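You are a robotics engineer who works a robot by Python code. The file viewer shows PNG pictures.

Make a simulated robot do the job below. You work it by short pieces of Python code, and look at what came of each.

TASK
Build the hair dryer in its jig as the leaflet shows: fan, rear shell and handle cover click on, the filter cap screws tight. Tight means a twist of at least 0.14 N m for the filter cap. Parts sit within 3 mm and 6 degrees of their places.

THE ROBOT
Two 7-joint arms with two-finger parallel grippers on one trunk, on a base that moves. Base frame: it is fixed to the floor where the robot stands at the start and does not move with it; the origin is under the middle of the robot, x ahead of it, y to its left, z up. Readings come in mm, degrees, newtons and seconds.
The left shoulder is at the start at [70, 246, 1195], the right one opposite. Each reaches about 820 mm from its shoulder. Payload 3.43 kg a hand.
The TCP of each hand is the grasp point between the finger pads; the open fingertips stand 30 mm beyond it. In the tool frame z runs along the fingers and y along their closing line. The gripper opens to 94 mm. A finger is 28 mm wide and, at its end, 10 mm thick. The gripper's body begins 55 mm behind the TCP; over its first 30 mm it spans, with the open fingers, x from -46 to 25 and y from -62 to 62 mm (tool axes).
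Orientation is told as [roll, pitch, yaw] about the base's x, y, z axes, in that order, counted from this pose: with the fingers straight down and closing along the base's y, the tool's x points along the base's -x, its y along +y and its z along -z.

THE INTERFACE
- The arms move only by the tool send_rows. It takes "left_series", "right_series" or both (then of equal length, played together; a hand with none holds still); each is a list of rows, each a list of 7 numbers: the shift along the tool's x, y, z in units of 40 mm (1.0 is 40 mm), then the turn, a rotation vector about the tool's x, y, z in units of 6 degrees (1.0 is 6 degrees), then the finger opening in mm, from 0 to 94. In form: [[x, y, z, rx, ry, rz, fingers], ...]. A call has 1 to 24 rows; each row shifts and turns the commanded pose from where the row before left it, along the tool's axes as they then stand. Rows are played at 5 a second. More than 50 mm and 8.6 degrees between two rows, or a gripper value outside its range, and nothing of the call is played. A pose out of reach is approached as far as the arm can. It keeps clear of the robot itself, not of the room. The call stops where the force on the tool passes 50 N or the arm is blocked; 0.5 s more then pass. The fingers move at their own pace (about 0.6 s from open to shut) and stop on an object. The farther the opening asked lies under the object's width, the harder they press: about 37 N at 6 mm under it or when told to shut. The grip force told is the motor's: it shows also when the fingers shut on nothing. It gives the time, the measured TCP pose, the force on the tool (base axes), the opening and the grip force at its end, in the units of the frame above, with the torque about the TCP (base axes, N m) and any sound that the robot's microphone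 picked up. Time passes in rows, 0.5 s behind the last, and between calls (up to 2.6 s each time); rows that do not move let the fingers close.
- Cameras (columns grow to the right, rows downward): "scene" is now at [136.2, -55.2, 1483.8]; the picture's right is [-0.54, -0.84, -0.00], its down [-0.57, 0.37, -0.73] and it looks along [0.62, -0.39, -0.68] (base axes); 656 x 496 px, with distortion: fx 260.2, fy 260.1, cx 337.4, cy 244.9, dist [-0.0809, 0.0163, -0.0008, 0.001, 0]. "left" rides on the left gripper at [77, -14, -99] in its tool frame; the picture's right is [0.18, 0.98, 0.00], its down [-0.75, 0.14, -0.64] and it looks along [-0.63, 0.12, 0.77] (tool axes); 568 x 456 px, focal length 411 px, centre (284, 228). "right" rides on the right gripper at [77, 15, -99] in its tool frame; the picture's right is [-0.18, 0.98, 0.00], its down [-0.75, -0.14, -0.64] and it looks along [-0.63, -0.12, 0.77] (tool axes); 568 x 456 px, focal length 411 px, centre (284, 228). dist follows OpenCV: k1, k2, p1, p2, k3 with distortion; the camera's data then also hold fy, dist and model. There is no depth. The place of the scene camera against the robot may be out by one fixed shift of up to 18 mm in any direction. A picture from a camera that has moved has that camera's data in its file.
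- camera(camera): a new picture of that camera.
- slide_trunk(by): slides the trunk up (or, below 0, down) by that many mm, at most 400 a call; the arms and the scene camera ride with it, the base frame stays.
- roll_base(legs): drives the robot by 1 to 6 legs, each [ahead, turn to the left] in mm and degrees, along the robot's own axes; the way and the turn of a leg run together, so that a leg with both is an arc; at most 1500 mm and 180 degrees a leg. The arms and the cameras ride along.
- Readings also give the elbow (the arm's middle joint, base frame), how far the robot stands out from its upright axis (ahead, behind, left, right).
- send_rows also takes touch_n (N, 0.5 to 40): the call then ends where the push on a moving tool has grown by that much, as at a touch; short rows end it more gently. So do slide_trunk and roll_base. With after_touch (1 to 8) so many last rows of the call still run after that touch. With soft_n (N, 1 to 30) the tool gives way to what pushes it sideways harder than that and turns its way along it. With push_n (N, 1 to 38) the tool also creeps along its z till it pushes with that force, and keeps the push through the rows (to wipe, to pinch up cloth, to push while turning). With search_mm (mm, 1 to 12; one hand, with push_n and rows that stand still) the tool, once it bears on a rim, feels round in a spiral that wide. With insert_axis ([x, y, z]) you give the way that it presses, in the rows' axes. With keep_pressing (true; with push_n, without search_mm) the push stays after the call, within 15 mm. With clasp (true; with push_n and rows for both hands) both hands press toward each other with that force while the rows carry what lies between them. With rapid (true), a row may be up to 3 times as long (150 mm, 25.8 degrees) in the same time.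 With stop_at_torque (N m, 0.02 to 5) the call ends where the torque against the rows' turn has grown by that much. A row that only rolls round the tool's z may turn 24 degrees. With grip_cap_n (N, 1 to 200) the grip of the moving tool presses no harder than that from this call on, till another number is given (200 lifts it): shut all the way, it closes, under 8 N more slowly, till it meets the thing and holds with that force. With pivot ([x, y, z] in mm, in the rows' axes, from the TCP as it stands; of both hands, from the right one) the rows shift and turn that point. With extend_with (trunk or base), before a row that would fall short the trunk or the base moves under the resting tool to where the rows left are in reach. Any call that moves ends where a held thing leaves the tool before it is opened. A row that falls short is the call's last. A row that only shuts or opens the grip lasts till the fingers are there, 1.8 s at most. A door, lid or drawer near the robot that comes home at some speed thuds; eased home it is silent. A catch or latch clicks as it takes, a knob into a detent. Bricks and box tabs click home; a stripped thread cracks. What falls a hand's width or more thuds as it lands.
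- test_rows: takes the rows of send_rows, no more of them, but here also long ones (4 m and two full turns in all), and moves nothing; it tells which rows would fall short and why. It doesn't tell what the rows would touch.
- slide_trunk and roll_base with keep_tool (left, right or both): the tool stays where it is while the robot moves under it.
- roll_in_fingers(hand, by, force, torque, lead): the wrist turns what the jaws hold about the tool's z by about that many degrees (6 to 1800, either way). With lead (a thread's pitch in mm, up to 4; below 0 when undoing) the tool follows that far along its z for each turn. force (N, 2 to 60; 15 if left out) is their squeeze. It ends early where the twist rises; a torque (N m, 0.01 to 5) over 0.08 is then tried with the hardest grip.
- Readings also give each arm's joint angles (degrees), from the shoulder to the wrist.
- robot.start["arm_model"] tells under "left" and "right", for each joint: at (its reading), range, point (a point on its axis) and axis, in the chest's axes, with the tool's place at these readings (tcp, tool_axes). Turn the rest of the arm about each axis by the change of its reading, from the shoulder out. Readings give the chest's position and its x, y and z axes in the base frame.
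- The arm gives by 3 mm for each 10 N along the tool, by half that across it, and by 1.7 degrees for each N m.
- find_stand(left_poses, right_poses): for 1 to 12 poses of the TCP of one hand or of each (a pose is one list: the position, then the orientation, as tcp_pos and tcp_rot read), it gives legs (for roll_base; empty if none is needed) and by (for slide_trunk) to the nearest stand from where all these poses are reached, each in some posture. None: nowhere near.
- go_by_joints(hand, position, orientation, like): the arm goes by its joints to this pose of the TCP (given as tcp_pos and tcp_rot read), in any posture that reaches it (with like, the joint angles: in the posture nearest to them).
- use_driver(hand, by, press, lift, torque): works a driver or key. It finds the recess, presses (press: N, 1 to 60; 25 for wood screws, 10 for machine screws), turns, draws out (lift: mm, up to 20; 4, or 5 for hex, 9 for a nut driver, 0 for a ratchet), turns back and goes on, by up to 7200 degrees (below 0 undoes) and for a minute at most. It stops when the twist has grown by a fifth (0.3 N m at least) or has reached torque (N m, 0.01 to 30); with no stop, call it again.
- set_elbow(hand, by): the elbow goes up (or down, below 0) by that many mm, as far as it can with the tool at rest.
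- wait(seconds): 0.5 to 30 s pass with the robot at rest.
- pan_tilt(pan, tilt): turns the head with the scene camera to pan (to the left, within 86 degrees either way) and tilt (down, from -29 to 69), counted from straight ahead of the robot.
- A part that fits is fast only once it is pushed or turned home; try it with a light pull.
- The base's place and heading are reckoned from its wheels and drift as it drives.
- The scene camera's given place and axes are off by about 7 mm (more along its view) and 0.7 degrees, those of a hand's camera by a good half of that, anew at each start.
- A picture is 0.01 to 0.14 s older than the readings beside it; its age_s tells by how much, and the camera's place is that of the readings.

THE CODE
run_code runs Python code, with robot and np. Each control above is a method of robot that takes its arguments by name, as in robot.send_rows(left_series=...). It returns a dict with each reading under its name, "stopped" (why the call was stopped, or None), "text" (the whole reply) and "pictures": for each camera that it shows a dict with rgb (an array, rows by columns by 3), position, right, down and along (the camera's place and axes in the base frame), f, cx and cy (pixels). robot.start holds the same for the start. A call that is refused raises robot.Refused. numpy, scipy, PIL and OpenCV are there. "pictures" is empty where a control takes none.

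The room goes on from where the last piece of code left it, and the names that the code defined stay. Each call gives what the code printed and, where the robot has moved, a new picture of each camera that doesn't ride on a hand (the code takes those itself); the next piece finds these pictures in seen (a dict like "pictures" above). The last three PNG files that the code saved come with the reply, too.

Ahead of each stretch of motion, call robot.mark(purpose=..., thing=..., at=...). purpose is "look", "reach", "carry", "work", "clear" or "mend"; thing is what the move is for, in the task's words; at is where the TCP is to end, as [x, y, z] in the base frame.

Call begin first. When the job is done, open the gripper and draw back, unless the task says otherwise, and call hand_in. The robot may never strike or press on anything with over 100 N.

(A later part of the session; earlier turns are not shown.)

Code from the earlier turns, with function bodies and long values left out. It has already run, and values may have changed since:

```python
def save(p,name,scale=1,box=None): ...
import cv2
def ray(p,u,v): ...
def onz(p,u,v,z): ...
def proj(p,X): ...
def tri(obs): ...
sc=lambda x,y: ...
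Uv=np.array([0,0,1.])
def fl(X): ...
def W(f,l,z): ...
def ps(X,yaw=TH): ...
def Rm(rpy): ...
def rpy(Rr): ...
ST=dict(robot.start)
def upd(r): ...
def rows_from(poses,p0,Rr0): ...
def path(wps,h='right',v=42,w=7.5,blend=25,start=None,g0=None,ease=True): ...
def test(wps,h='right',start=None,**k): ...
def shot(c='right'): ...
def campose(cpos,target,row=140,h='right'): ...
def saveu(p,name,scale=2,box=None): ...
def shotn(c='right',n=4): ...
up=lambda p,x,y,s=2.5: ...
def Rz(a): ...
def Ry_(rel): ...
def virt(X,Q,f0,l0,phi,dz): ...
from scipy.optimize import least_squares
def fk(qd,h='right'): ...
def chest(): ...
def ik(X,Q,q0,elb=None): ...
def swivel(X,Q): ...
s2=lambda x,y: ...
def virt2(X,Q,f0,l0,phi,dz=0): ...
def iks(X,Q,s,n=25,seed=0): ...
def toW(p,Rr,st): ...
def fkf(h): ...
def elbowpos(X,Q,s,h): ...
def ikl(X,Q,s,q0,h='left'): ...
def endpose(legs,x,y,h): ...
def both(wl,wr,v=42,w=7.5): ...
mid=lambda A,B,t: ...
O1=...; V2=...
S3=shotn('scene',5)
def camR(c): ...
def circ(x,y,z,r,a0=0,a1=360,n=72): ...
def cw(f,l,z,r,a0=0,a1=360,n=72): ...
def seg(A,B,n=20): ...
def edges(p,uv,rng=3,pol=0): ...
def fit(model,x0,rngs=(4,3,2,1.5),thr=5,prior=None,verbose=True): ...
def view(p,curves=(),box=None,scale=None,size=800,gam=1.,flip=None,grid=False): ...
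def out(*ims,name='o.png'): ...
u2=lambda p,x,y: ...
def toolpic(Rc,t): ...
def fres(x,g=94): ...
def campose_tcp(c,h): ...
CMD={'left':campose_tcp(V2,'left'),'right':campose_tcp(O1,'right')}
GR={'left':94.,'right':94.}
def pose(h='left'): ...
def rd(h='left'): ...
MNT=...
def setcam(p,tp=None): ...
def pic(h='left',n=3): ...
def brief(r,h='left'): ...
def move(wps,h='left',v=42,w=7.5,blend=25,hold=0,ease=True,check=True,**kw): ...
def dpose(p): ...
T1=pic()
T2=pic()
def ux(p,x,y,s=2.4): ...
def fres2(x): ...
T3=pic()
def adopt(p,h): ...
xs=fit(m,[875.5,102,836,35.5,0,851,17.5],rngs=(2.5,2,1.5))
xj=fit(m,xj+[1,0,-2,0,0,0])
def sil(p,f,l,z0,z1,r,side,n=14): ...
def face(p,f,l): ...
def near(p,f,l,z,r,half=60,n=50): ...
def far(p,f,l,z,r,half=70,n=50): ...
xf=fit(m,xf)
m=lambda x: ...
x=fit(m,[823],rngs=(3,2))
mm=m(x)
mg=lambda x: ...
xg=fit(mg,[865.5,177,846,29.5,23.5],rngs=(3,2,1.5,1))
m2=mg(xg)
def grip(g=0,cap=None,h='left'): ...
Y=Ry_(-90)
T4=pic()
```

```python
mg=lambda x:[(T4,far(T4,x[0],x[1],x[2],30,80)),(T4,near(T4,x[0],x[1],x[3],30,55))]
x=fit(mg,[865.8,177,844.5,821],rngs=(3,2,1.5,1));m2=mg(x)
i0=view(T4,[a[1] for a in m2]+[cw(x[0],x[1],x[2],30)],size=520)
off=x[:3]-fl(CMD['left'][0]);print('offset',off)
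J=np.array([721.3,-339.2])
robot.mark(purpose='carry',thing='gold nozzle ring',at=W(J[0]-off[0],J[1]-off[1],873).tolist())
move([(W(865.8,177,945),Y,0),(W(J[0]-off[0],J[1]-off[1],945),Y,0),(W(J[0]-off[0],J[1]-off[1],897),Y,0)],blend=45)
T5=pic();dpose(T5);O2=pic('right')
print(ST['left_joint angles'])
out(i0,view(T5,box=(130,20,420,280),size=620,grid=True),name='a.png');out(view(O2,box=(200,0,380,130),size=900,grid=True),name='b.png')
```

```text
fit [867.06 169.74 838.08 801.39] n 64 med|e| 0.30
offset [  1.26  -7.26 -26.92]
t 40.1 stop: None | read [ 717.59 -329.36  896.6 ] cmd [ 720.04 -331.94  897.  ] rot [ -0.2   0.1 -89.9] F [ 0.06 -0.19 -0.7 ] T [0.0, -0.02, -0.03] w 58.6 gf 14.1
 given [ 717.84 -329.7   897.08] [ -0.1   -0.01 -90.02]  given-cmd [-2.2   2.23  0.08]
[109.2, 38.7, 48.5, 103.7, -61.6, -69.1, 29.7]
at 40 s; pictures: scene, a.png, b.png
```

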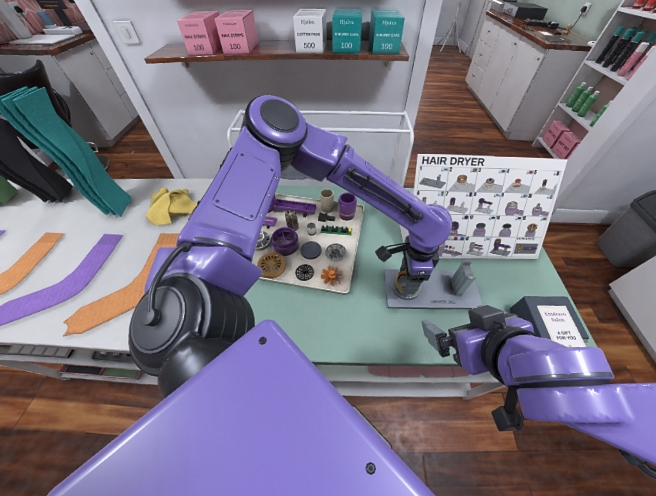

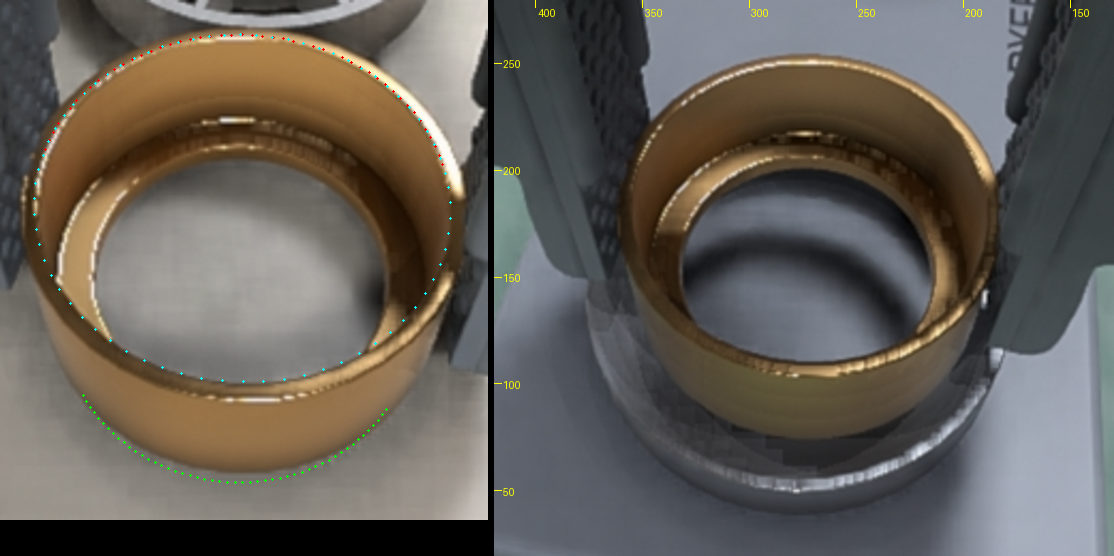

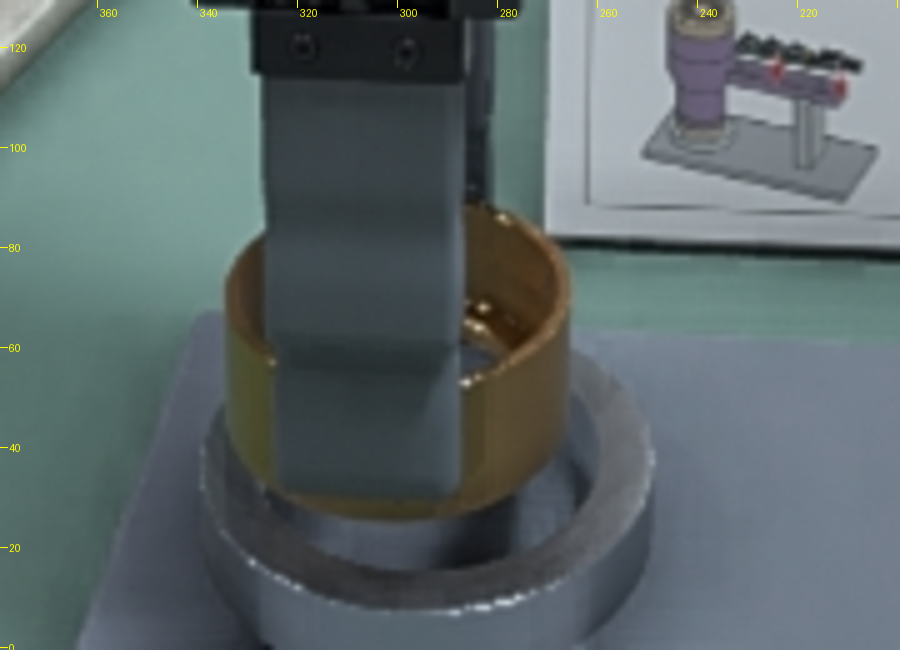

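```python
def pfit(p,groups,x0,prior=None):
    """groups: list of (curve(x), pixel pts). distance of each pixel to the projected curve"""
    def res(x):
        o=[]
        for g in groups:
            pp=g[2] if len(g)>2 else p
            uv=proj(pp,g[0](x));pts=np.array(g[1],float);k=np.linalg.norm(uv[None]-pts[:,None],axis=2).argmin(1)
            t=np.gradient(uv,axis=0)[k];t/=np.linalg.norm(t,axis=1)[:,None];d=pts-uv[k];o+=list(d[:,0]*t[:,1]-d[:,1]*t[:,0])
        if prior is not None: o+=list(prior(x))
        return o
    so=least_squares(res,x0,diff_step=1e-6);print('pfit',so.x,np.round(so.fun,1));return so.x
z4=lambda pts:[(459.5-x/3.5,329.5-y/3.5) for x,y in pts]
x=pfit(T4,[(lambda x:cw(x[0],x[1],x[2],30,n=720),z4([(655,265),(343,510),(968,520),(690,793),(450,325),(860,322)])),(lambda x:cw(x[0],x[1],x[3],30,n=720),z4([(670,891),(400,722),(900,770)]))],[866,178,847,823])
mg=lambda x:[(T4,far(T4,x[0],x[1],x[2],30,85)),(T4,near(T4,x[0],x[1],x[3],30,55))]
x=fit(mg,x,rngs=(1,1));m2=mg(x);xr=x
print('offset',x[:3]-fl(T4['cmd'][0]))
i0=view(T4,[a[1] for a in m2]+[cw(x[0],x[1],x[2],30)],size=520)
# same ring in T3 (before the grip), bottom and top
mg3=lambda y:[(T3,cw(y[0],y[1],y[2],30,225,370)),(T3,near(T3,y[0],y[1],y[2]-(x[2]-x[3]),30,55))]
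y=fit(mg3,[x[0],x[1],x[2]],rngs=(2,1.5,1))
# jig ring as seen now
m5=lambda y:[(T5,near(T5,y[0],y[1],842,40,60))]
y5=fit(m5,[721.3,-339.2],rngs=(3,2,1.5))
out(i0,view(T3,[a[1] for a in mg3(y)],size=520),view(T5,[m5(y5)[0][1],cw(721.3,-339.2,842,40)],size=520),name='a.png')
```

```text
pfit [865.66 175.26 845.68 822.18] [ 0.3 -0.7  2.  -0.9 -0.6 -1.2 -0.1  1.9 -0.9]
fit [865.92 175.78 845.86 822.77] n 84 med|e| 0.13
offset [  0.12  -1.22 -19.14]
fit [866.07 175.16 843.09] n 76 med|e| 0.19
fit [ 722.48 -338.96] n 41 med|e| 0.32
at 40 s; pictures: a.png
```

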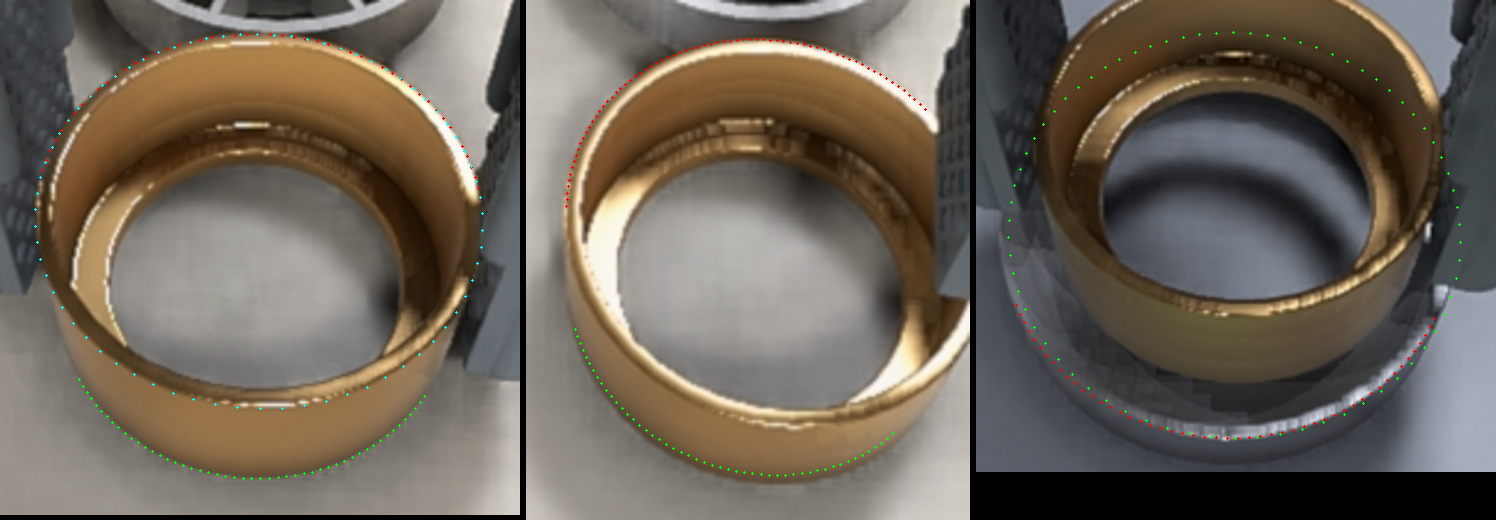

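```python
def shifted(p,d):
    q=dict(p);q['position']=p['position']+W(*d);return q
J=np.array([721.5,-339.2]);ZR=842.
def fitcam(p,curves,x0,rngs=(3,2,1.5)):
    edges(p,np.array([[10.,10],[11,11]]))
    return fit(lambda d:[(shifted(p,d),c) for c in curves],x0,rngs)
dO=fitcam(O1,[cw(*J,ZR,40),cw(*J,ZR,30.7)],[-11,-8,-4],rngs=(5,4,3,2,1.5))
q_,Q_=CMD['right'];MNT['right'][0]=MNT['right'][0]+Q_.T@W(*dO);print(MNT['right'][0])
setcam(O1);setcam(O2)
def regO(p,ref=None,box=(10,60,130,140)):
    ref=O1 if ref is None else ref
    g=lambda a:cv2.cvtColor(a['rgb'],cv2.COLOR_RGB2GRAY)[box[1]:box[3],box[0]:box[2]].astype(np.float32)
    M=np.eye(2,3,dtype=np.float32);cc,M=cv2.findTransformECC(g(ref),g(p),M,cv2.MOTION_TRANSLATION)
    p['cx']=283.5+M[0,2];p['cy']=227.5+M[1,2];print(' reg',M[:,2],round(cc,3));return p
regO(O2)
c=fl(CMD['left'][0]);pf=c[0]+.1
mo=lambda x:[(O2,sil(O2,pf,x[0],x[1]+3,x[1]+21,30,1)),(O2,sil(O2,pf,x[0],x[1]+3,x[1]+21,30,-1)),(O2,near(O2,pf,x[0],x[1],30,70))]
x=fit(mo,[c[1]-1.2,c[2]-42.2],rngs=(2,1.5,1));print('rel',x-c[1:])
out(view(O2,[a[1] for a in mo(x)]+[cw(*J,ZR,40),cw(*J,ZR,30.7)],size=800))
```

```text
fit [-3.1  -6.95 -4.41] n 128 med|e| 0.25
[ 83.7    8.94 -98.05]
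 reg [-0.01  0.25] 0.99
fit [-334.26  855.28] n 46 med|e| 0.10
rel [ -2.33 -41.72]
at 40 s; pictures: o.png
```

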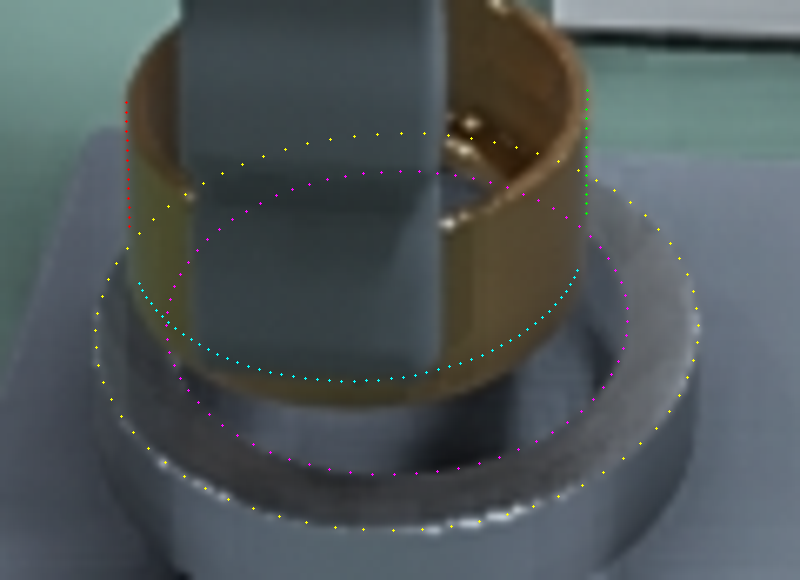

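```python
mo=lambda x:[(O2,near(O2,pf,-334.26,x[0],30,60)),(O2,cw(pf,-334.26,x[1],30,-75,-20,20))]
x=fit(mo,[850.5,878],rngs=(2,1.5,1));print('rel',x-c[2])
def here(): return fl(CMD['left'][0])
def touch(dz,n=6,v=4,h='left',**kw):
    q,Q=CMD[h];r=move([(q+[0,0,dz],Q,None)],h,v=v,ease=False,touch_n=n,**kw)
    if r['stopped']:
        z=CMD[h][0][2];CMD[h]=(np.array([q[0],q[1],z]),Q)
    return r
move([(W(c[0]+1.7,c[1]-4.9,892),Y,0)],v=5)
r=touch(-22,6)
print(r['text'])
T6=pic();O3=regO(pic('right'));dpose(T6)
out(view(T6,box=(150,40,400,280),size=560),view(O3,box=(230,0,360,110),size=660))
```

```text
fit [851.2  876.33] n 57 med|e| 0.19
rel [-45.8  -20.67]
t 40.9 stop: None | read [ 719.3  -335.11  892.8 ] cmd [ 721.74 -336.84  892.  ] rot [ -0.2   0.1 -89.9] F [ 0.75 -0.4  -0.3 ] T [0.03, -0.02, 0.03] w 58.6 gf 14.5
t 42.7 stop: stopped in row 6 (left hand): the force on the tool changed by as much as was asked; the commanded pose now lies on the row's line, as far along as the tool got | read [ 719.87 -334.94  876.2 ] cmd [ 719.87 -334.94  876.2 ] rot [ -0.1   0.1 -89.9] F [ 0.2  -0.67  0.2 ] T [0.02, 0.0, 0.01] w 58.6 gf 14.1
   > stopped in row 6 (left hand): the force on the tool changed by as much as was asked; the commanded pose now lies on the row's line, as far along as the tool got
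time: 42.7
left_tcp_pos: [595.1, -525.6, 876.2]
left_tcp_rot: [-0.1, 0.1, -106.4]
left_contact_force: [0.0, -0.7, 0.2]
left_torque: [0.02, 0.0, 0.01]
left_gripper_width: 58.6
left_finger_force: 14.1
left_joint angles: [106.6, 36.7, 47.8, 101.0, -63.1, -66.4, 28.5]
left_elbow: [695.1, -263.9, 1250.0]
right_tcp_pos: [400.8, -490.5, 1053.7]
right_tcp_rot: [-8.2, -37.3, 1.3]
right_contact_force: [-0.3, 0.3, 0.3]
right_torque: [0.01, -0.01, -0.01]
right_gripper_width: 94.1
right_finger_force: 0.0
right_joint angles: [118.8, 31.1, 69.8, 136.6, -98.2, -58.5, 75.5]
right_elbow: [22.9, -636.4, 1312.8]
left joints allow a turn about the tool's z of: [210.0, -220.0]
trunk travel left (down, up): [-776.0, 64.0]
robot x, y, heading: [193.1, -194.1, -60.3]
stands out: [546.0, 272.0, 481.0, 441.0]
chest position: [195.7, -191.3, 1196.4]
chest axes: [[0.496, -0.8683, 0.0001], [0.8683, 0.496, 0.0], [-0.0001, 0.0001, 1.0]]
head pan, tilt: [45.1, 51.9]
stopped in row 6 (left hand): the force on the tool changed by as much as was asked; the commanded pose now lies on the row's line, as far along as the tool got
 reg [-0.09  0.29] 0.988
 given [ 721.22 -335.63  875.82] [  0.01   0.06 -89.99]  given-cmd [-0.52  1.2  -0.38]
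at 43 s; pictures: scene, o.png
```

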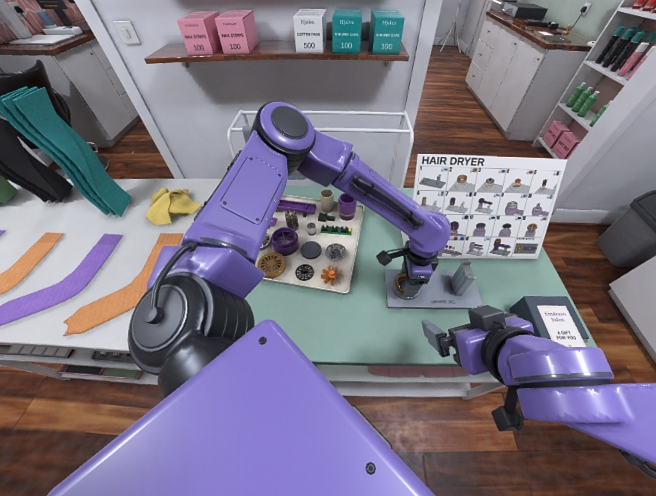

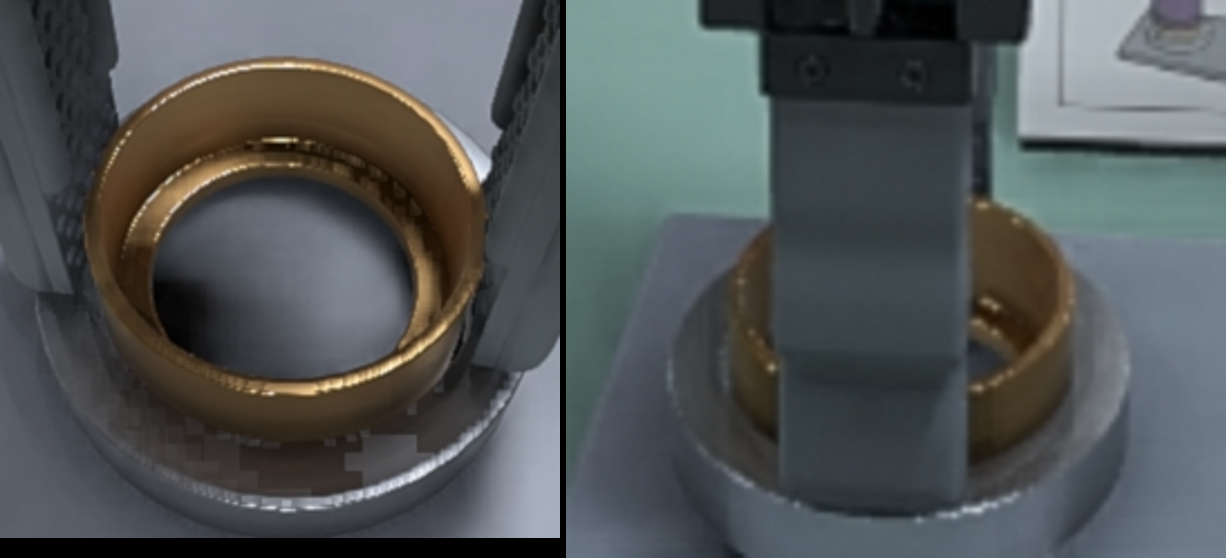

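```python
BIAS=np.array([-2.2,1.8,1.0])
def touch(dz,n=6,v=4,h='left',**kw):
    q,Q=CMD[h];r=move([(q+[0,0,dz],Q,None)],h,v=v,ease=False,touch_n=n,**kw)
    if r['stopped']: CMD[h]=(np.array([q[0],q[1],rd(h)[0][2]-BIAS[2]]),Q)
    return r
CMD['left'][0][2]=875.0
s3=lambda x,y:(209.5+x/8,179.5+y/8)
known=[(W(875.1,103.1,850.3),s3(383,449)),(W(844.7,-64.9,827.2),s3(808,556)),(W(920,-59.7,856),s3(811,364)),(W(*J,842),(405.3,285.0))]
so=least_squares(lambda d:np.concatenate([proj(shifted(S3,d),X)[0]-uv for X,uv in known]),[0,0,0]);print(so.x,so.fun)
dS=so.x;S3c=shifted(S3,dS)
TP={}
for n,(x,y,z) in dict(grille=(757,737,823),fan=(970,745,845),cap=(492,667,840),oring=(270,637,827),mesh=(1007,572,828),rear=(595,445,870),heater=(645,262,885),mica=(936,102,897),front=(428,135,872),white=(268,198,833)).items():
    TP[n]=fl(onz(S3c,*s3(x,y),z));print(n,TP[n])
X=TP['grille']
m=lambda x:[(T1,far(T1,x[0],x[1],823,x[2],45))]
print(fl(tri([u2(O1,13,750),(S3c,*s3(752,722))])[0]))
out(view(O1,[cw(X[0],X[1],823,27)],box=(440,20,568,130),scale=7,grid=True))
```

```text
[-5.07  1.55  0.71] [-0.05  0.67  0.05  0.54 -0.63  0.19  0.54 -1.24]
grille [766.67 -52.37 823.  ]
fan [ 751.45 -131.3   845.  ]
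cap [783.49  45.19 840.  ]
oring [803.51 137.19 827.  ]
mesh [ 840.31 -141.76  828.  ]
rear [865.13  14.4  870.  ]
heater [947.74   4.56 885.  ]
mica [1031.92 -107.27  897.  ]
front [1036.41  113.25  872.  ]
white [1037.71  195.43  833.  ]
[762.56 -54.07 842.39]
at 43 s; pictures: o.png
```

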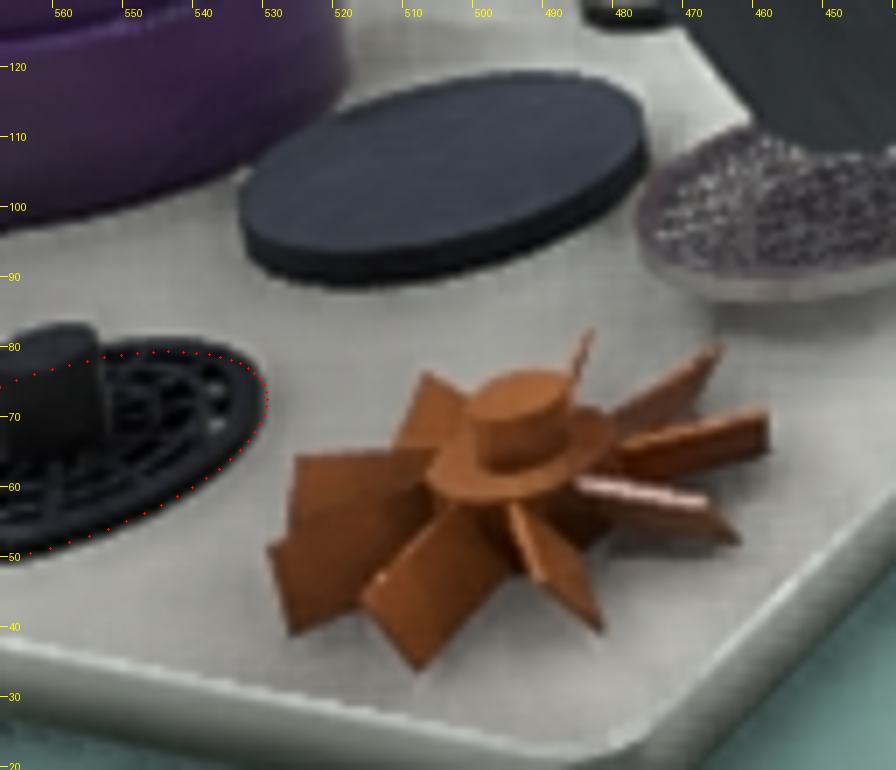

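```python
def rows_go(ps_,h='left',**kw):
    rows=rows_from(ps_,*pose(h))
    for i in range(0,len(rows),24):
        r=upd(robot.send_rows(**{h+'_series':rows[i:i+24]},**kw))
        if r['stopped']: break
    GR[h]=ps_[-1][2];CMD[h]=(ps_[-1][0],ps_[-1][1])
    if r['stopped']: q,Q=rd(h);CMD[h]=(q-W(*BIAS),Q)
    brief(r,h);return r
def release(g,up,thing,v=14):
    q,Q=CMD['left'];robot.mark(purpose='clear',thing=thing,at=(q+[0,0,up]).tolist())
    rows_go([(q,Q,g)])
def leave(g,up,wps,thing,nxt,v=42,blend=30):
    """open to g, rise by up, and flow on along wps"""
    q,Q=CMD['left'];release(g,up,thing)
    robot.mark(purpose='reach',thing=nxt,at=np.array(wps[-1][0]).tolist())
    return move([(q+[0,0,up*.6],Q,g),(q+[0,0,up],Q,g)]+wps,v=v,blend=blend)
leave(70,60,[(W(766.7,-52.4,935),Y,40),(W(766.7,-52.4,898),Y,34)],'gold nozzle ring','grille')
T7=pic();O4=regO(pic('right'))
mo=lambda x:[(O4,far(O4,x[0],x[1],x[2],30,80)),(O4,sil(O4,x[0],x[1],845,853,30,1)),(O4,sil(O4,x[0],x[1],845,853,30,-1))]
x=fit(mo,[*J,854],rngs=(2,1.5,1),prior=lambda x:[x[0]-J[0]])
out(view(T7,box=(180,20,380,220),size=700,grid=True),view(O4,[a[1] for a in mo(x)],box=(235,0,350,85),size=600))
```

```text
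t 43.4 stop: None | read [ 720.   -335.01  876.2 ] cmd [ 721.74 -336.84  875.  ] rot [ -0.1   0.1 -89.9] F [ 0.07 -0.6  -0.1 ] T [0.02, 0.01, 0.0] w 70.2 gf 0.1
t 46.2 stop: None | read [764.7  -51.43 899.1 ] cmd [766.7 -52.4 898. ] rot [ -0.2   0.1 -89.8] F [-0.55 -0.27  0.1 ] T [0.02, 0.0, 0.02] w 33.9 gf 0.0
 reg [-0.    0.09] 0.995
fit [ 723.26 -338.5   851.05] n 53 med|e| 0.18
at 46 s; pictures: scene, o.png
```

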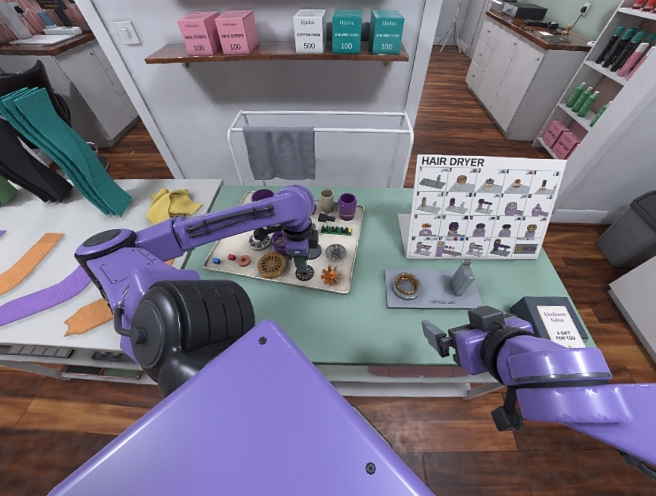

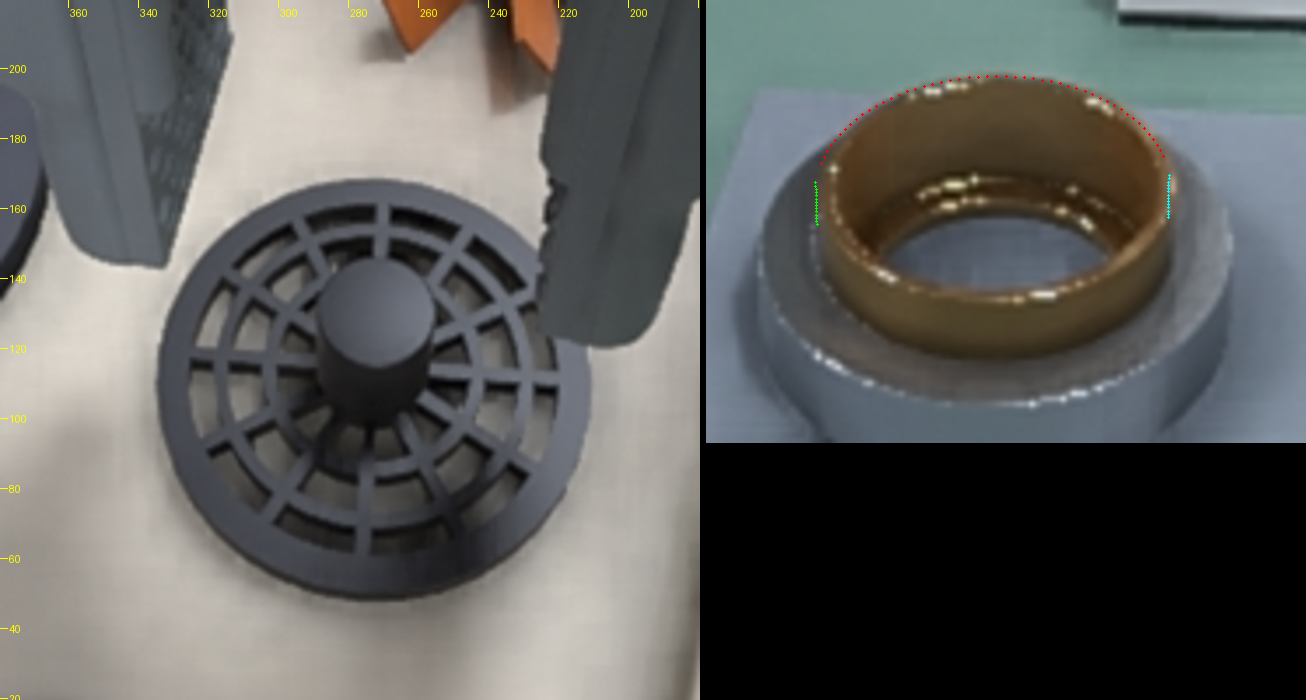

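```python
def pk(box,s,pts): return [(box[2]-.5-x/s,box[3]-.5-y/s) for x,y in pts]
B=(180,20,380,220)
x=pfit(T7,[(lambda x:cw(x[0],x[1],823.5,x[2],n=720),pk(B,3.5,[(370,179),(157,380),(591,385),(225,237),(500,222)])),(lambda x:cw(x[0],x[1],x[5],x[2],n=720),pk(B,3.5,[(375,601),(250,562)])),(lambda x:cw(x[0],x[1],x[3],x[4],n=720),pk(B,3.5,[(376,257),(318,312),(435,312),(376,365)]))],[766.7,-52.4,27,840,7,821])
mg=lambda x:[(T7,far(T7,x[0],x[1],823.5,x[2],100)),(T7,near(T7,x[0],x[1],820.5,x[2],60)),(T7,cw(x[0],x[1],x[3],x[4]))]
x=fit(mg,x[:5],rngs=(1.5,1));xq=x
X,e=tri([(T7,*proj(T7,W(x[0],x[1],x[3]))[0]),(O1,560.5,79)]);print(fl(X),e)
out(view(T7,[a[1] for a in mg(x)],size=500))
```

```text
pfit [765.7  -52.73  26.97 839.04   6.84 820.1 ] [-0.5 -0.1 -0.   0.5  0.2  0.1 -0.1 -0.   0.   0.1 -0. ]
fit [765.73 -52.77  27.2  838.85   6.79] n 153 med|e| 0.13
[766.09 -52.85 839.49] [0.5, 0.5]
at 46 s; pictures: o.png
```

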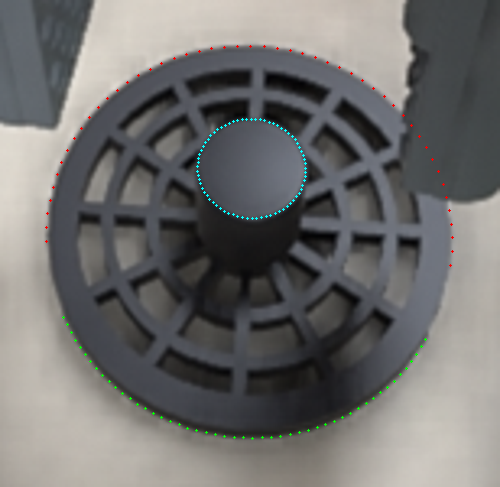

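```python
def pick(f,l,z,g,cap,thing,Q=None,v=16,gs=0):
    Q=Y if Q is None else Q;z0=here()[2]
    robot.mark(purpose='reach',thing=thing,at=W(f,l,z).tolist())
    r=move([(W(f,l,z+(z0-z)*.6),Q,g),(W(f,l,z),Q,g)],v=v,blend=8)
    return grip(gs,cap)
def carry(f,l,z,zc,thing,Q=None,zend=None,via=(),blend=40):
    Q=Y if Q is None else Q;c=here();Q0=CMD['left'][1];g=GR['left']
    robot.mark(purpose='carry',thing=thing,at=W(f,l,z).tolist())
    return move([(W(c[0],c[1],zc),Q0,g),*via,(W(f,l,zc if zend is None else zend),Q,g),(W(f,l,z),Q,g)],blend=blend)
pick(765.8,-52.8,857,26,15,'grille')
T8=pic()
carry(J[0],J[1],897,925,'grille')
T9=pic();O5=regO(pic('right'));dpose(T9)
c=here()
mg=lambda x:[(T9,near(T9,x[0],x[1],x[2]-3,27.15,55)),(T9,cw(x[0],x[1],x[2]+15.4,6.8))]
out(view(T8,box=(170,50,380,260),size=430),view(T9,[cw(c[0],c[1],c[2]-33.5,27.15),cw(*J,852.5,30)],box=(170,50,380,260),size=560),view(O5,[cw(c[0],c[1],c[2]-33.5,27.15),cw(*J,852.5,30)],box=(235,0,350,95),size=560))
```

```text
t 47.4 stop: None | read [763.75 -50.36 859.2 ] cmd [765.8 -52.8 857. ] rot [ -0.3   0.1 -89.8] F [ 0.83 -0.69  0.  ] T [0.0, 0.0, 0.03] w 26.2 gf 0.0
t 49.1 stop: None | read [764.11 -50.15 859.4 ] cmd [765.8 -52.8 857. ] rot [ -0.3   0.  -89.8] F [-0.3 -0.4 -0.7] T [0.0, 0.01, 0.01] w 13.2 gf 11.0
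t 51.9 stop: None | read [ 720.35 -336.57  898.4 ] cmd [ 721.5 -339.2  897. ] rot [ -0.1   0.2 -89.9] F [-0.02  0.41 -1.  ] T [0.01, 0.02, -0.05] w 13.1 gf 14.4
 reg [-0.18 -0.13] 0.996
 given [ 720.77 -337.28  897.67] [  0.11   0.12 -90.06]  given-cmd [-0.73  1.92  0.67]
at 52 s; pictures: scene, o.png
```

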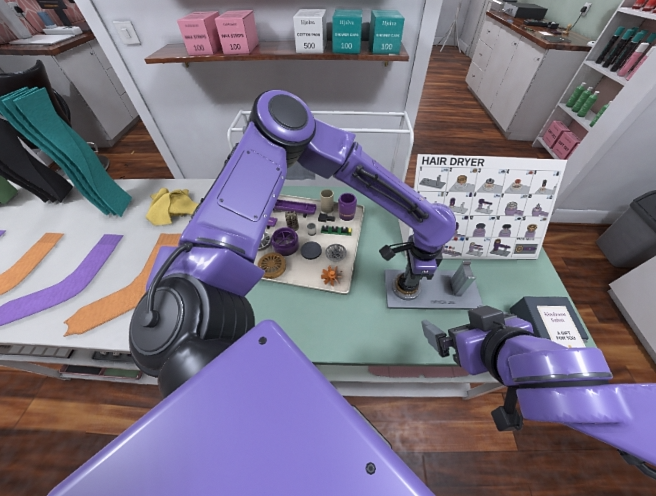

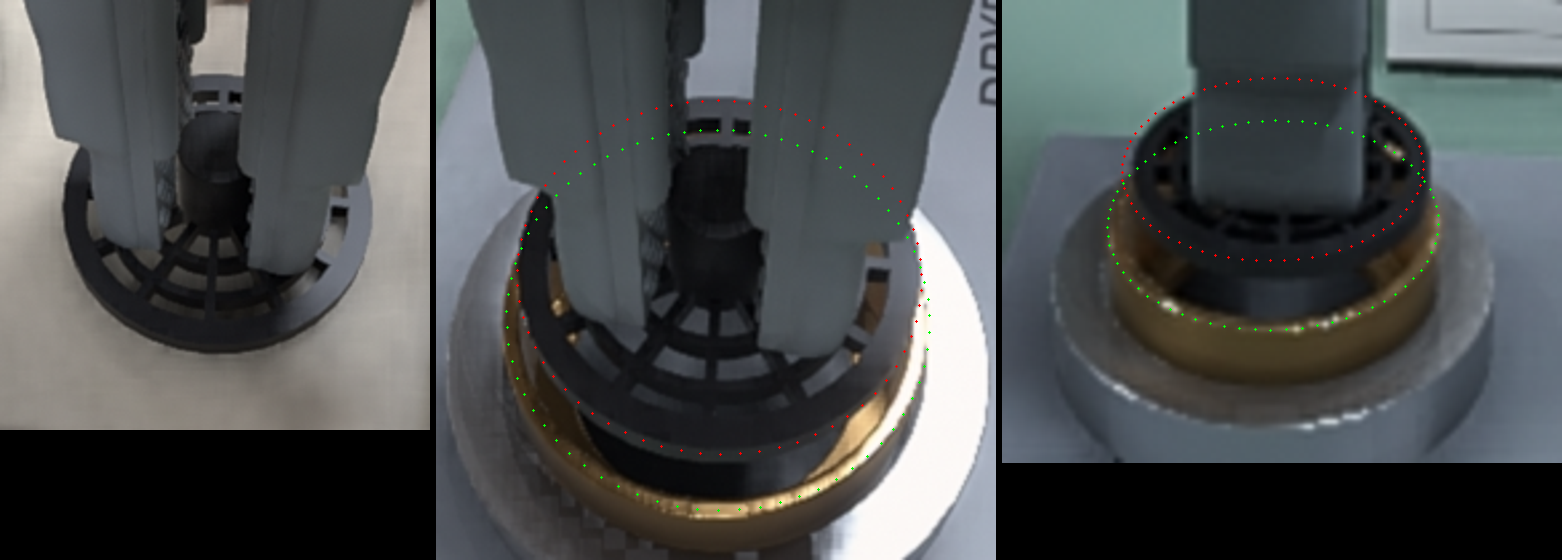

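```python
def arc(p,f,l,z,r,a0,a1,n=30): a=face(p,f,l);return cw(f,l,z,r,a+a0,a+a1,n)
m1=lambda x:[(O5,arc(O5,c[0],x[0],x[1]-3,27.15,-85,85)),(O5,arc(O5,c[0],x[0],x[1],27.15,95,125)),(O5,arc(O5,c[0],x[0],x[1],27.15,-125,-95))]
x1=fit(m1,[c[1]-1.3,c[2]-34],rngs=(2,1.5,1))
m2=lambda x:[(O4,arc(O4,J[0],x[0],x[1],30,95,265,60))]
x2=fit(m2,[J[1],853],rngs=(2,1.5,1))
m3=lambda x:[(T9,arc(T9,x[0],x[1],c[2]-36.7,27.15,-55,55)),(T9,arc(T9,x[0],x[1],c[2]-33.6,27.15,-100,-70,12)),(T9,arc(T9,x[0],x[1],c[2]-33.6,27.15,70,100,12))]
x3=fit(m3,[c[0],c[1]-1.2],rngs=(3,2,1.5))
m4=lambda x:[(T9,arc(T9,x[0],x[1],842,40,-100,-35)),(T9,arc(T9,x[0],x[1],842,40,35,100))]
x4=fit(m4,J,rngs=(3,2,1.5))
m5=lambda x:[(T9,arc(T9,x[0],x[1],853,30,-95,-65,14)),(T9,arc(T9,x[0],x[1],842,30.3,-45,45))]
x5=fit(m5,J,rngs=(3,2,1.5))
cs=lambda m,x:[a[1] for a in m(x)]
out(view(O5,cs(m1,x1),size=450),view(O4,cs(m2,x2),size=450),view(T9,cs(m3,x3)+cs(m4,x4)+cs(m5,x5),size=650))
```

```text
fit [-340.74  863.24] n 84 med|e| 0.13
fit [-339.02  852.25] n 39 med|e| 0.15
fit [ 721.68 -339.44] n 48 med|e| 0.21
fit [ 721.35 -338.25] n 58 med|e| 0.28
fit [ 721.96 -339.67] n 32 med|e| 0.45
at 52 s; pictures: o.png
```

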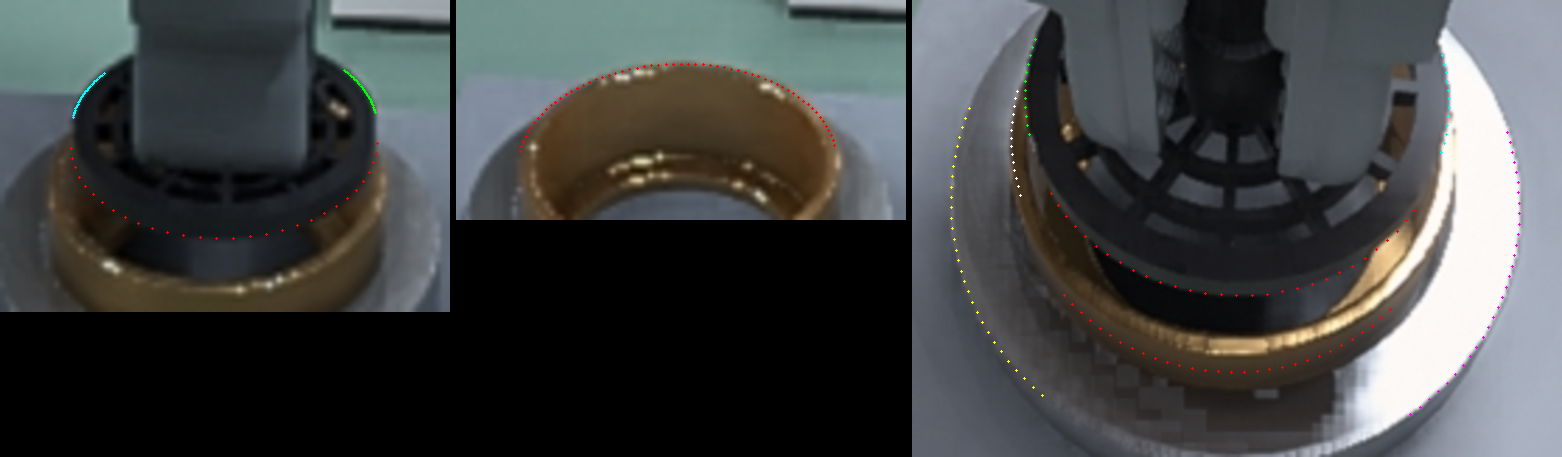

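```python
def setin(df,dl,dz0,dz,n=5,thing=None,v=4,**kw):
    """correct sideways while sinking dz0, then sink by dz till touch"""
    q,Q=CMD['left'];q1=q+W(df,dl,dz0);g=GR['left']
    if thing: robot.mark(purpose='carry',thing=thing,at=(q1+[0,0,dz]).tolist())
    k=max(1,int(np.ceil(np.linalg.norm(q1-q)/3)));nn=int(np.ceil(abs(dz)/v))
    ps_=[(q+(q1-q)*(i+1)/k,Q,g) for i in range(k)]+[(q1,Q,g)]+[(q1+[0,0,dz*(i+1)/nn],Q,g) for i in range(nn)]
    r=rows_go(ps_,touch_n=n,**kw)
    if r['stopped']: CMD['left']=(np.array([q1[0],q1[1],CMD['left'][0][2]]),Q)
    print(' at',here());return r
setin(-.2,1.5,-3,-30,thing='grille')
T10=pic();O6=regO(pic('right'))
out(view(T10,box=(170,50,380,260),size=560),view(O6,box=(235,0,350,95),size=560))
```

```text
t 54.8 stop: stopped in row 11 (left hand): the force on the tool changed by as much as was asked; the commanded pose now lies on the row's line, as far along as the tool got | read [ 718.79 -336.2   871.3 ] cmd [ 720.99 -338.    870.3 ] rot [  0.    0.3 -90. ] F [ 0.25 -0.13  0.3 ] T [-0.03, 0.0, -0.01] w 13.1 gf 14.6
   > stopped in row 11 (left hand): the force on the tool changed by as much as was asked; the commanded pose now lies on the row's line, as far along as the tool got
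 at [ 721.3 -337.7  870.3]
 reg [-0.11  0.44] 0.973
at 55 s; pictures: scene, o.png
```

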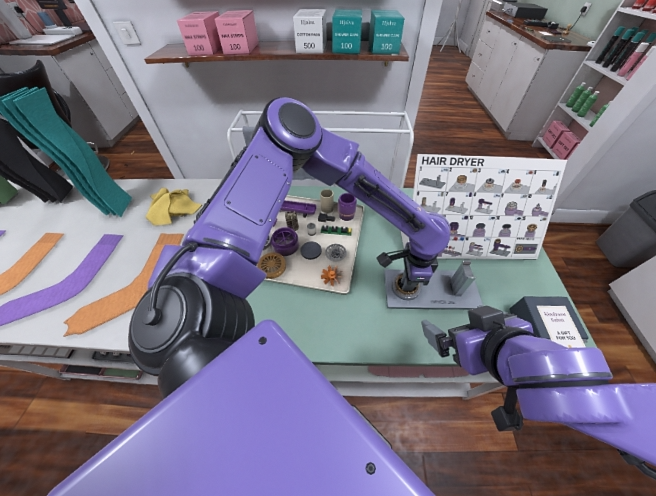

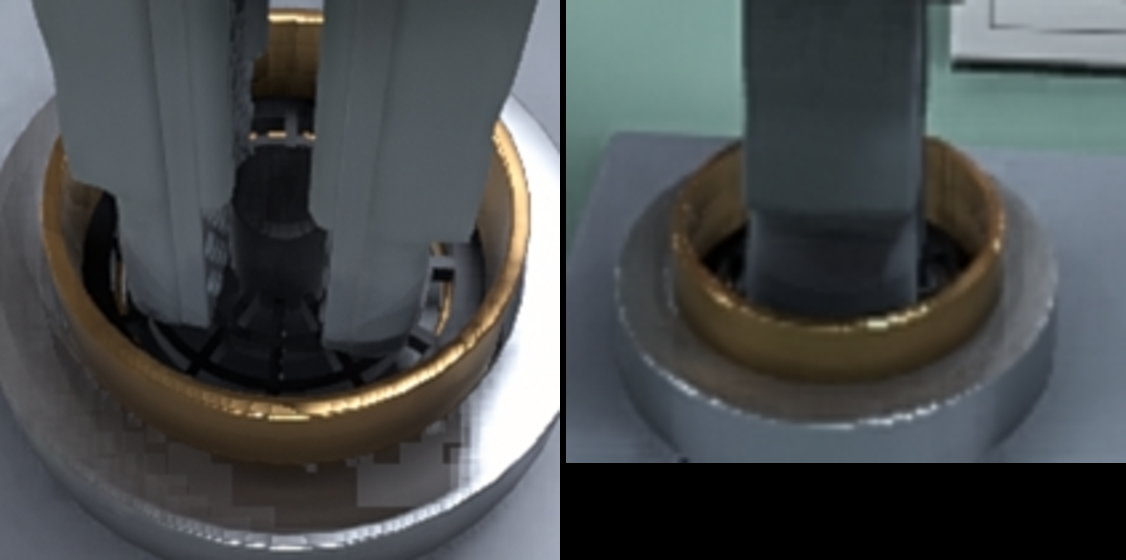

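```python
leave(19,65,[(W(790,60,935),Y,46),(W(803.5,137.2,925),Y,46),(W(803.5,137.2,890),Y,46)],'grille','orange ring')
T11=pic();O7=regO(pic('right'))
X=TP['oring']
m=lambda x:[(T2,cw(x[0],x[1],x[2],x[3])),(T2,cw(x[0],x[1],x[2],x[4],190,350))]
x=fit(m,[*fl(onz(*ux(T2,964,950),827)),18,7.4],rngs=(2,1.5,1),prior=lambda x:[x[2]-827])
out(view(T11,[cw(*x[:4])],box=(190,40,370,200),size=630,grid=True),view(T2,cs(m,x),size=400),view(O7,box=(235,0,350,95),size=500))
```

```text
t 55.8 stop: None | read [ 718.95 -336.05  870.9 ] cmd [ 721.3 -337.7  870.3] rot [  0.    0.3 -89.9] F [0.  0.  0.1] T [0.01, 0.03, 0.01] w 19.6 gf 0.1
t 59.4 stop: None | read [802.27 138.98 891.9 ] cmd [803.5 137.2 890. ] rot [ -0.1   0.2 -89.9] F [ 0.21 -0.36  0.2 ] T [0.0, 0.03, 0.0] w 45.7 gf 0.1
 reg [-0.16  0.25] 0.985
fit [799.39 133.52 827.    18.98   7.67] n 141 med|e| 0.08
at 59 s; pictures: scene, o.png
```

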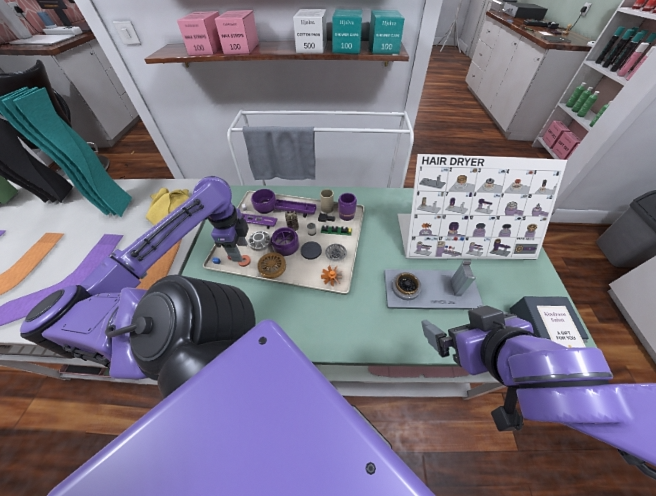

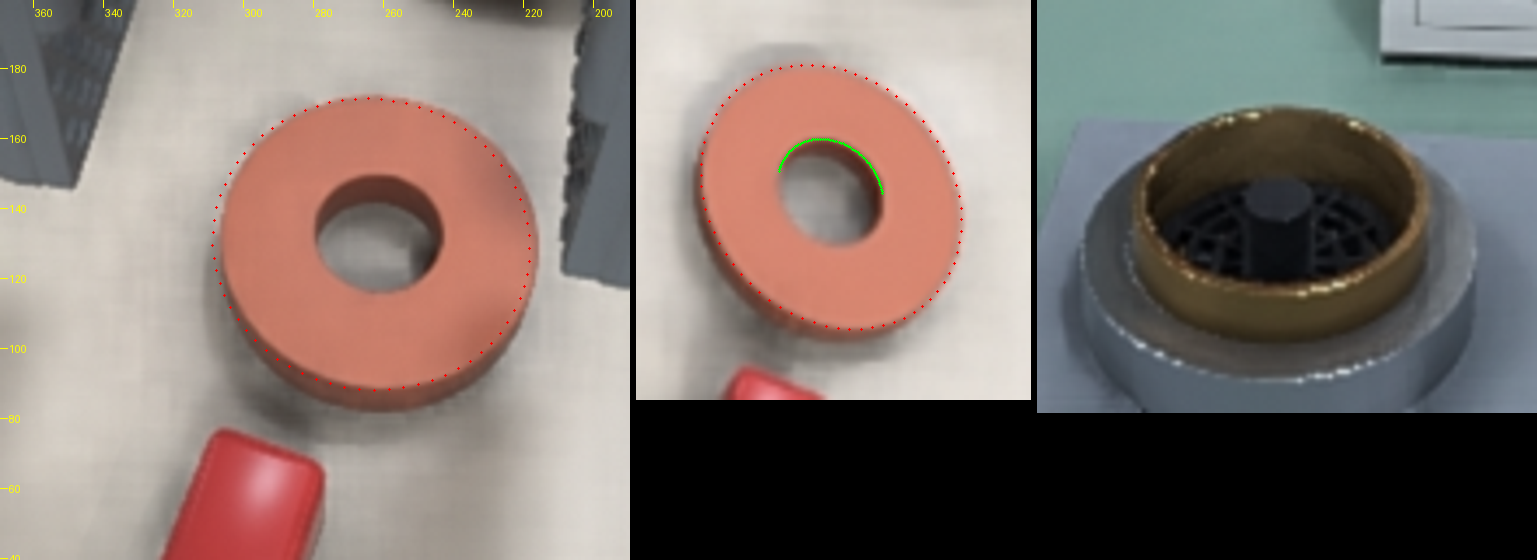

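```python
print(fl(np.array(ST['left_elbow'])),ST['left_joint angles'])
m=lambda x:[(T11,cw(x[0],x[1],x[2],x[3])),(T11,cw(x[0],x[1],x[2],x[4])),(T11,near(T11,x[0],x[1],x[5],x[3],45)),(T11,far(T11,x[0],x[1],x[5],x[4],45,20)),(T2,cw(x[0]+x[6],x[1],x[2],x[3],190,400)),(T2,cw(x[0]+x[6],x[1],x[2],x[4],190,350))]
x=fit(m,[798.4,133.3,827,19,7.6,820,1],rngs=(1.5,1,1));xo=x
out(view(T11,cs(m,x)[:4],size=500))
```

```text
[ 494.28  270.32 1090.1 ] [119.0, 136.8, 59.7, 115.5, -76.9, -110.8, -26.2]
fit [798.38 134.68 830.2   18.72   7.6  822.95   1.68] n 352 med|e| 0.08
at 59 s; pictures: o.png
```

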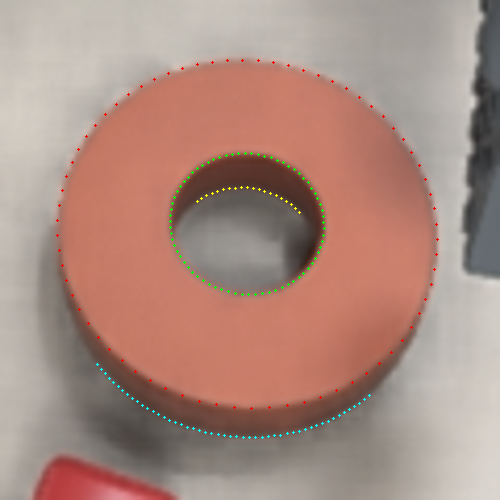

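```python
def floorpick(f,l,g,rise,cap,thing,Q=None,zpre=858,gs=0):
    Q=Y if Q is None else Q
    robot.mark(purpose='reach',thing=thing,at=W(f,l,851+rise).tolist())
    z0=here()[2]
    a=path([(W(f,l,zpre+(z0-zpre)*.6),Q,g),(W(f,l,zpre),Q,g)],'left',v=5,blend=8,ease=False)
    a+=[(W(f,l,z),Q,g) for z in np.arange(zpre-3,843,-3)]
    a+=[(a[-1][0]+[0,0,rise],Q,g)]
    r=rows_go(a,touch_n=4,after_touch=1)
    z=rd()[0][2]-BIAS[2];CMD['left']=(W(f,l,z),Q);print(' floor about',z-30-rise)
    return grip(gs,cap)
floorpick(798.4,133.8,46,3.5,12,'orange ring')
T12=pic();c=here()
m=lambda x:[(T12,cw(x[0],x[1],x[2],18.9,50,130)),(T12,cw(x[0],x[1],x[2],18.9,225,305)),(T12,cw(x[0],x[1],x[2],7.65))]
x=fit(m,[c[0],c[1],c[2]-26.2],rngs=(4,3,2,1));print(x-c)
out(view(T12,cs(m,x),box=(170,80,380,260),size=700))
```

```text
t 62.3 stop: stopped in row 12 (left hand): the force on the tool changed by as much as was asked; the commanded pose now lies on the row's line, as far along as the tool got | read [797.56 136.54 853.9 ] cmd [799.76 134.74 852.9 ] rot [ -0.1   0.2 -89.9] F [0.3 0.4 1.2] T [-0.03, 0.0, -0.02] w 45.7 gf 0.1
   > stopped in row 12 (left hand): the force on the tool changed by as much as was asked; the commanded pose now lies on the row's line, as far along as the tool got
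 floor about 819.4
t 63.2 stop: None | read [797.46 135.47 853.5 ] cmd [798.4 133.8 852.9] rot [  0.    0.2 -89.9] F [-0.27 -0.5   0.2 ] T [-0.01, -0.03, 0.01] w 36.8 gf 9.8
fit [798.42 134.21 829.82] n 215 med|e| 0.14
[  0.02   0.41 -23.08]
at 63 s; pictures: scene, o.png
```

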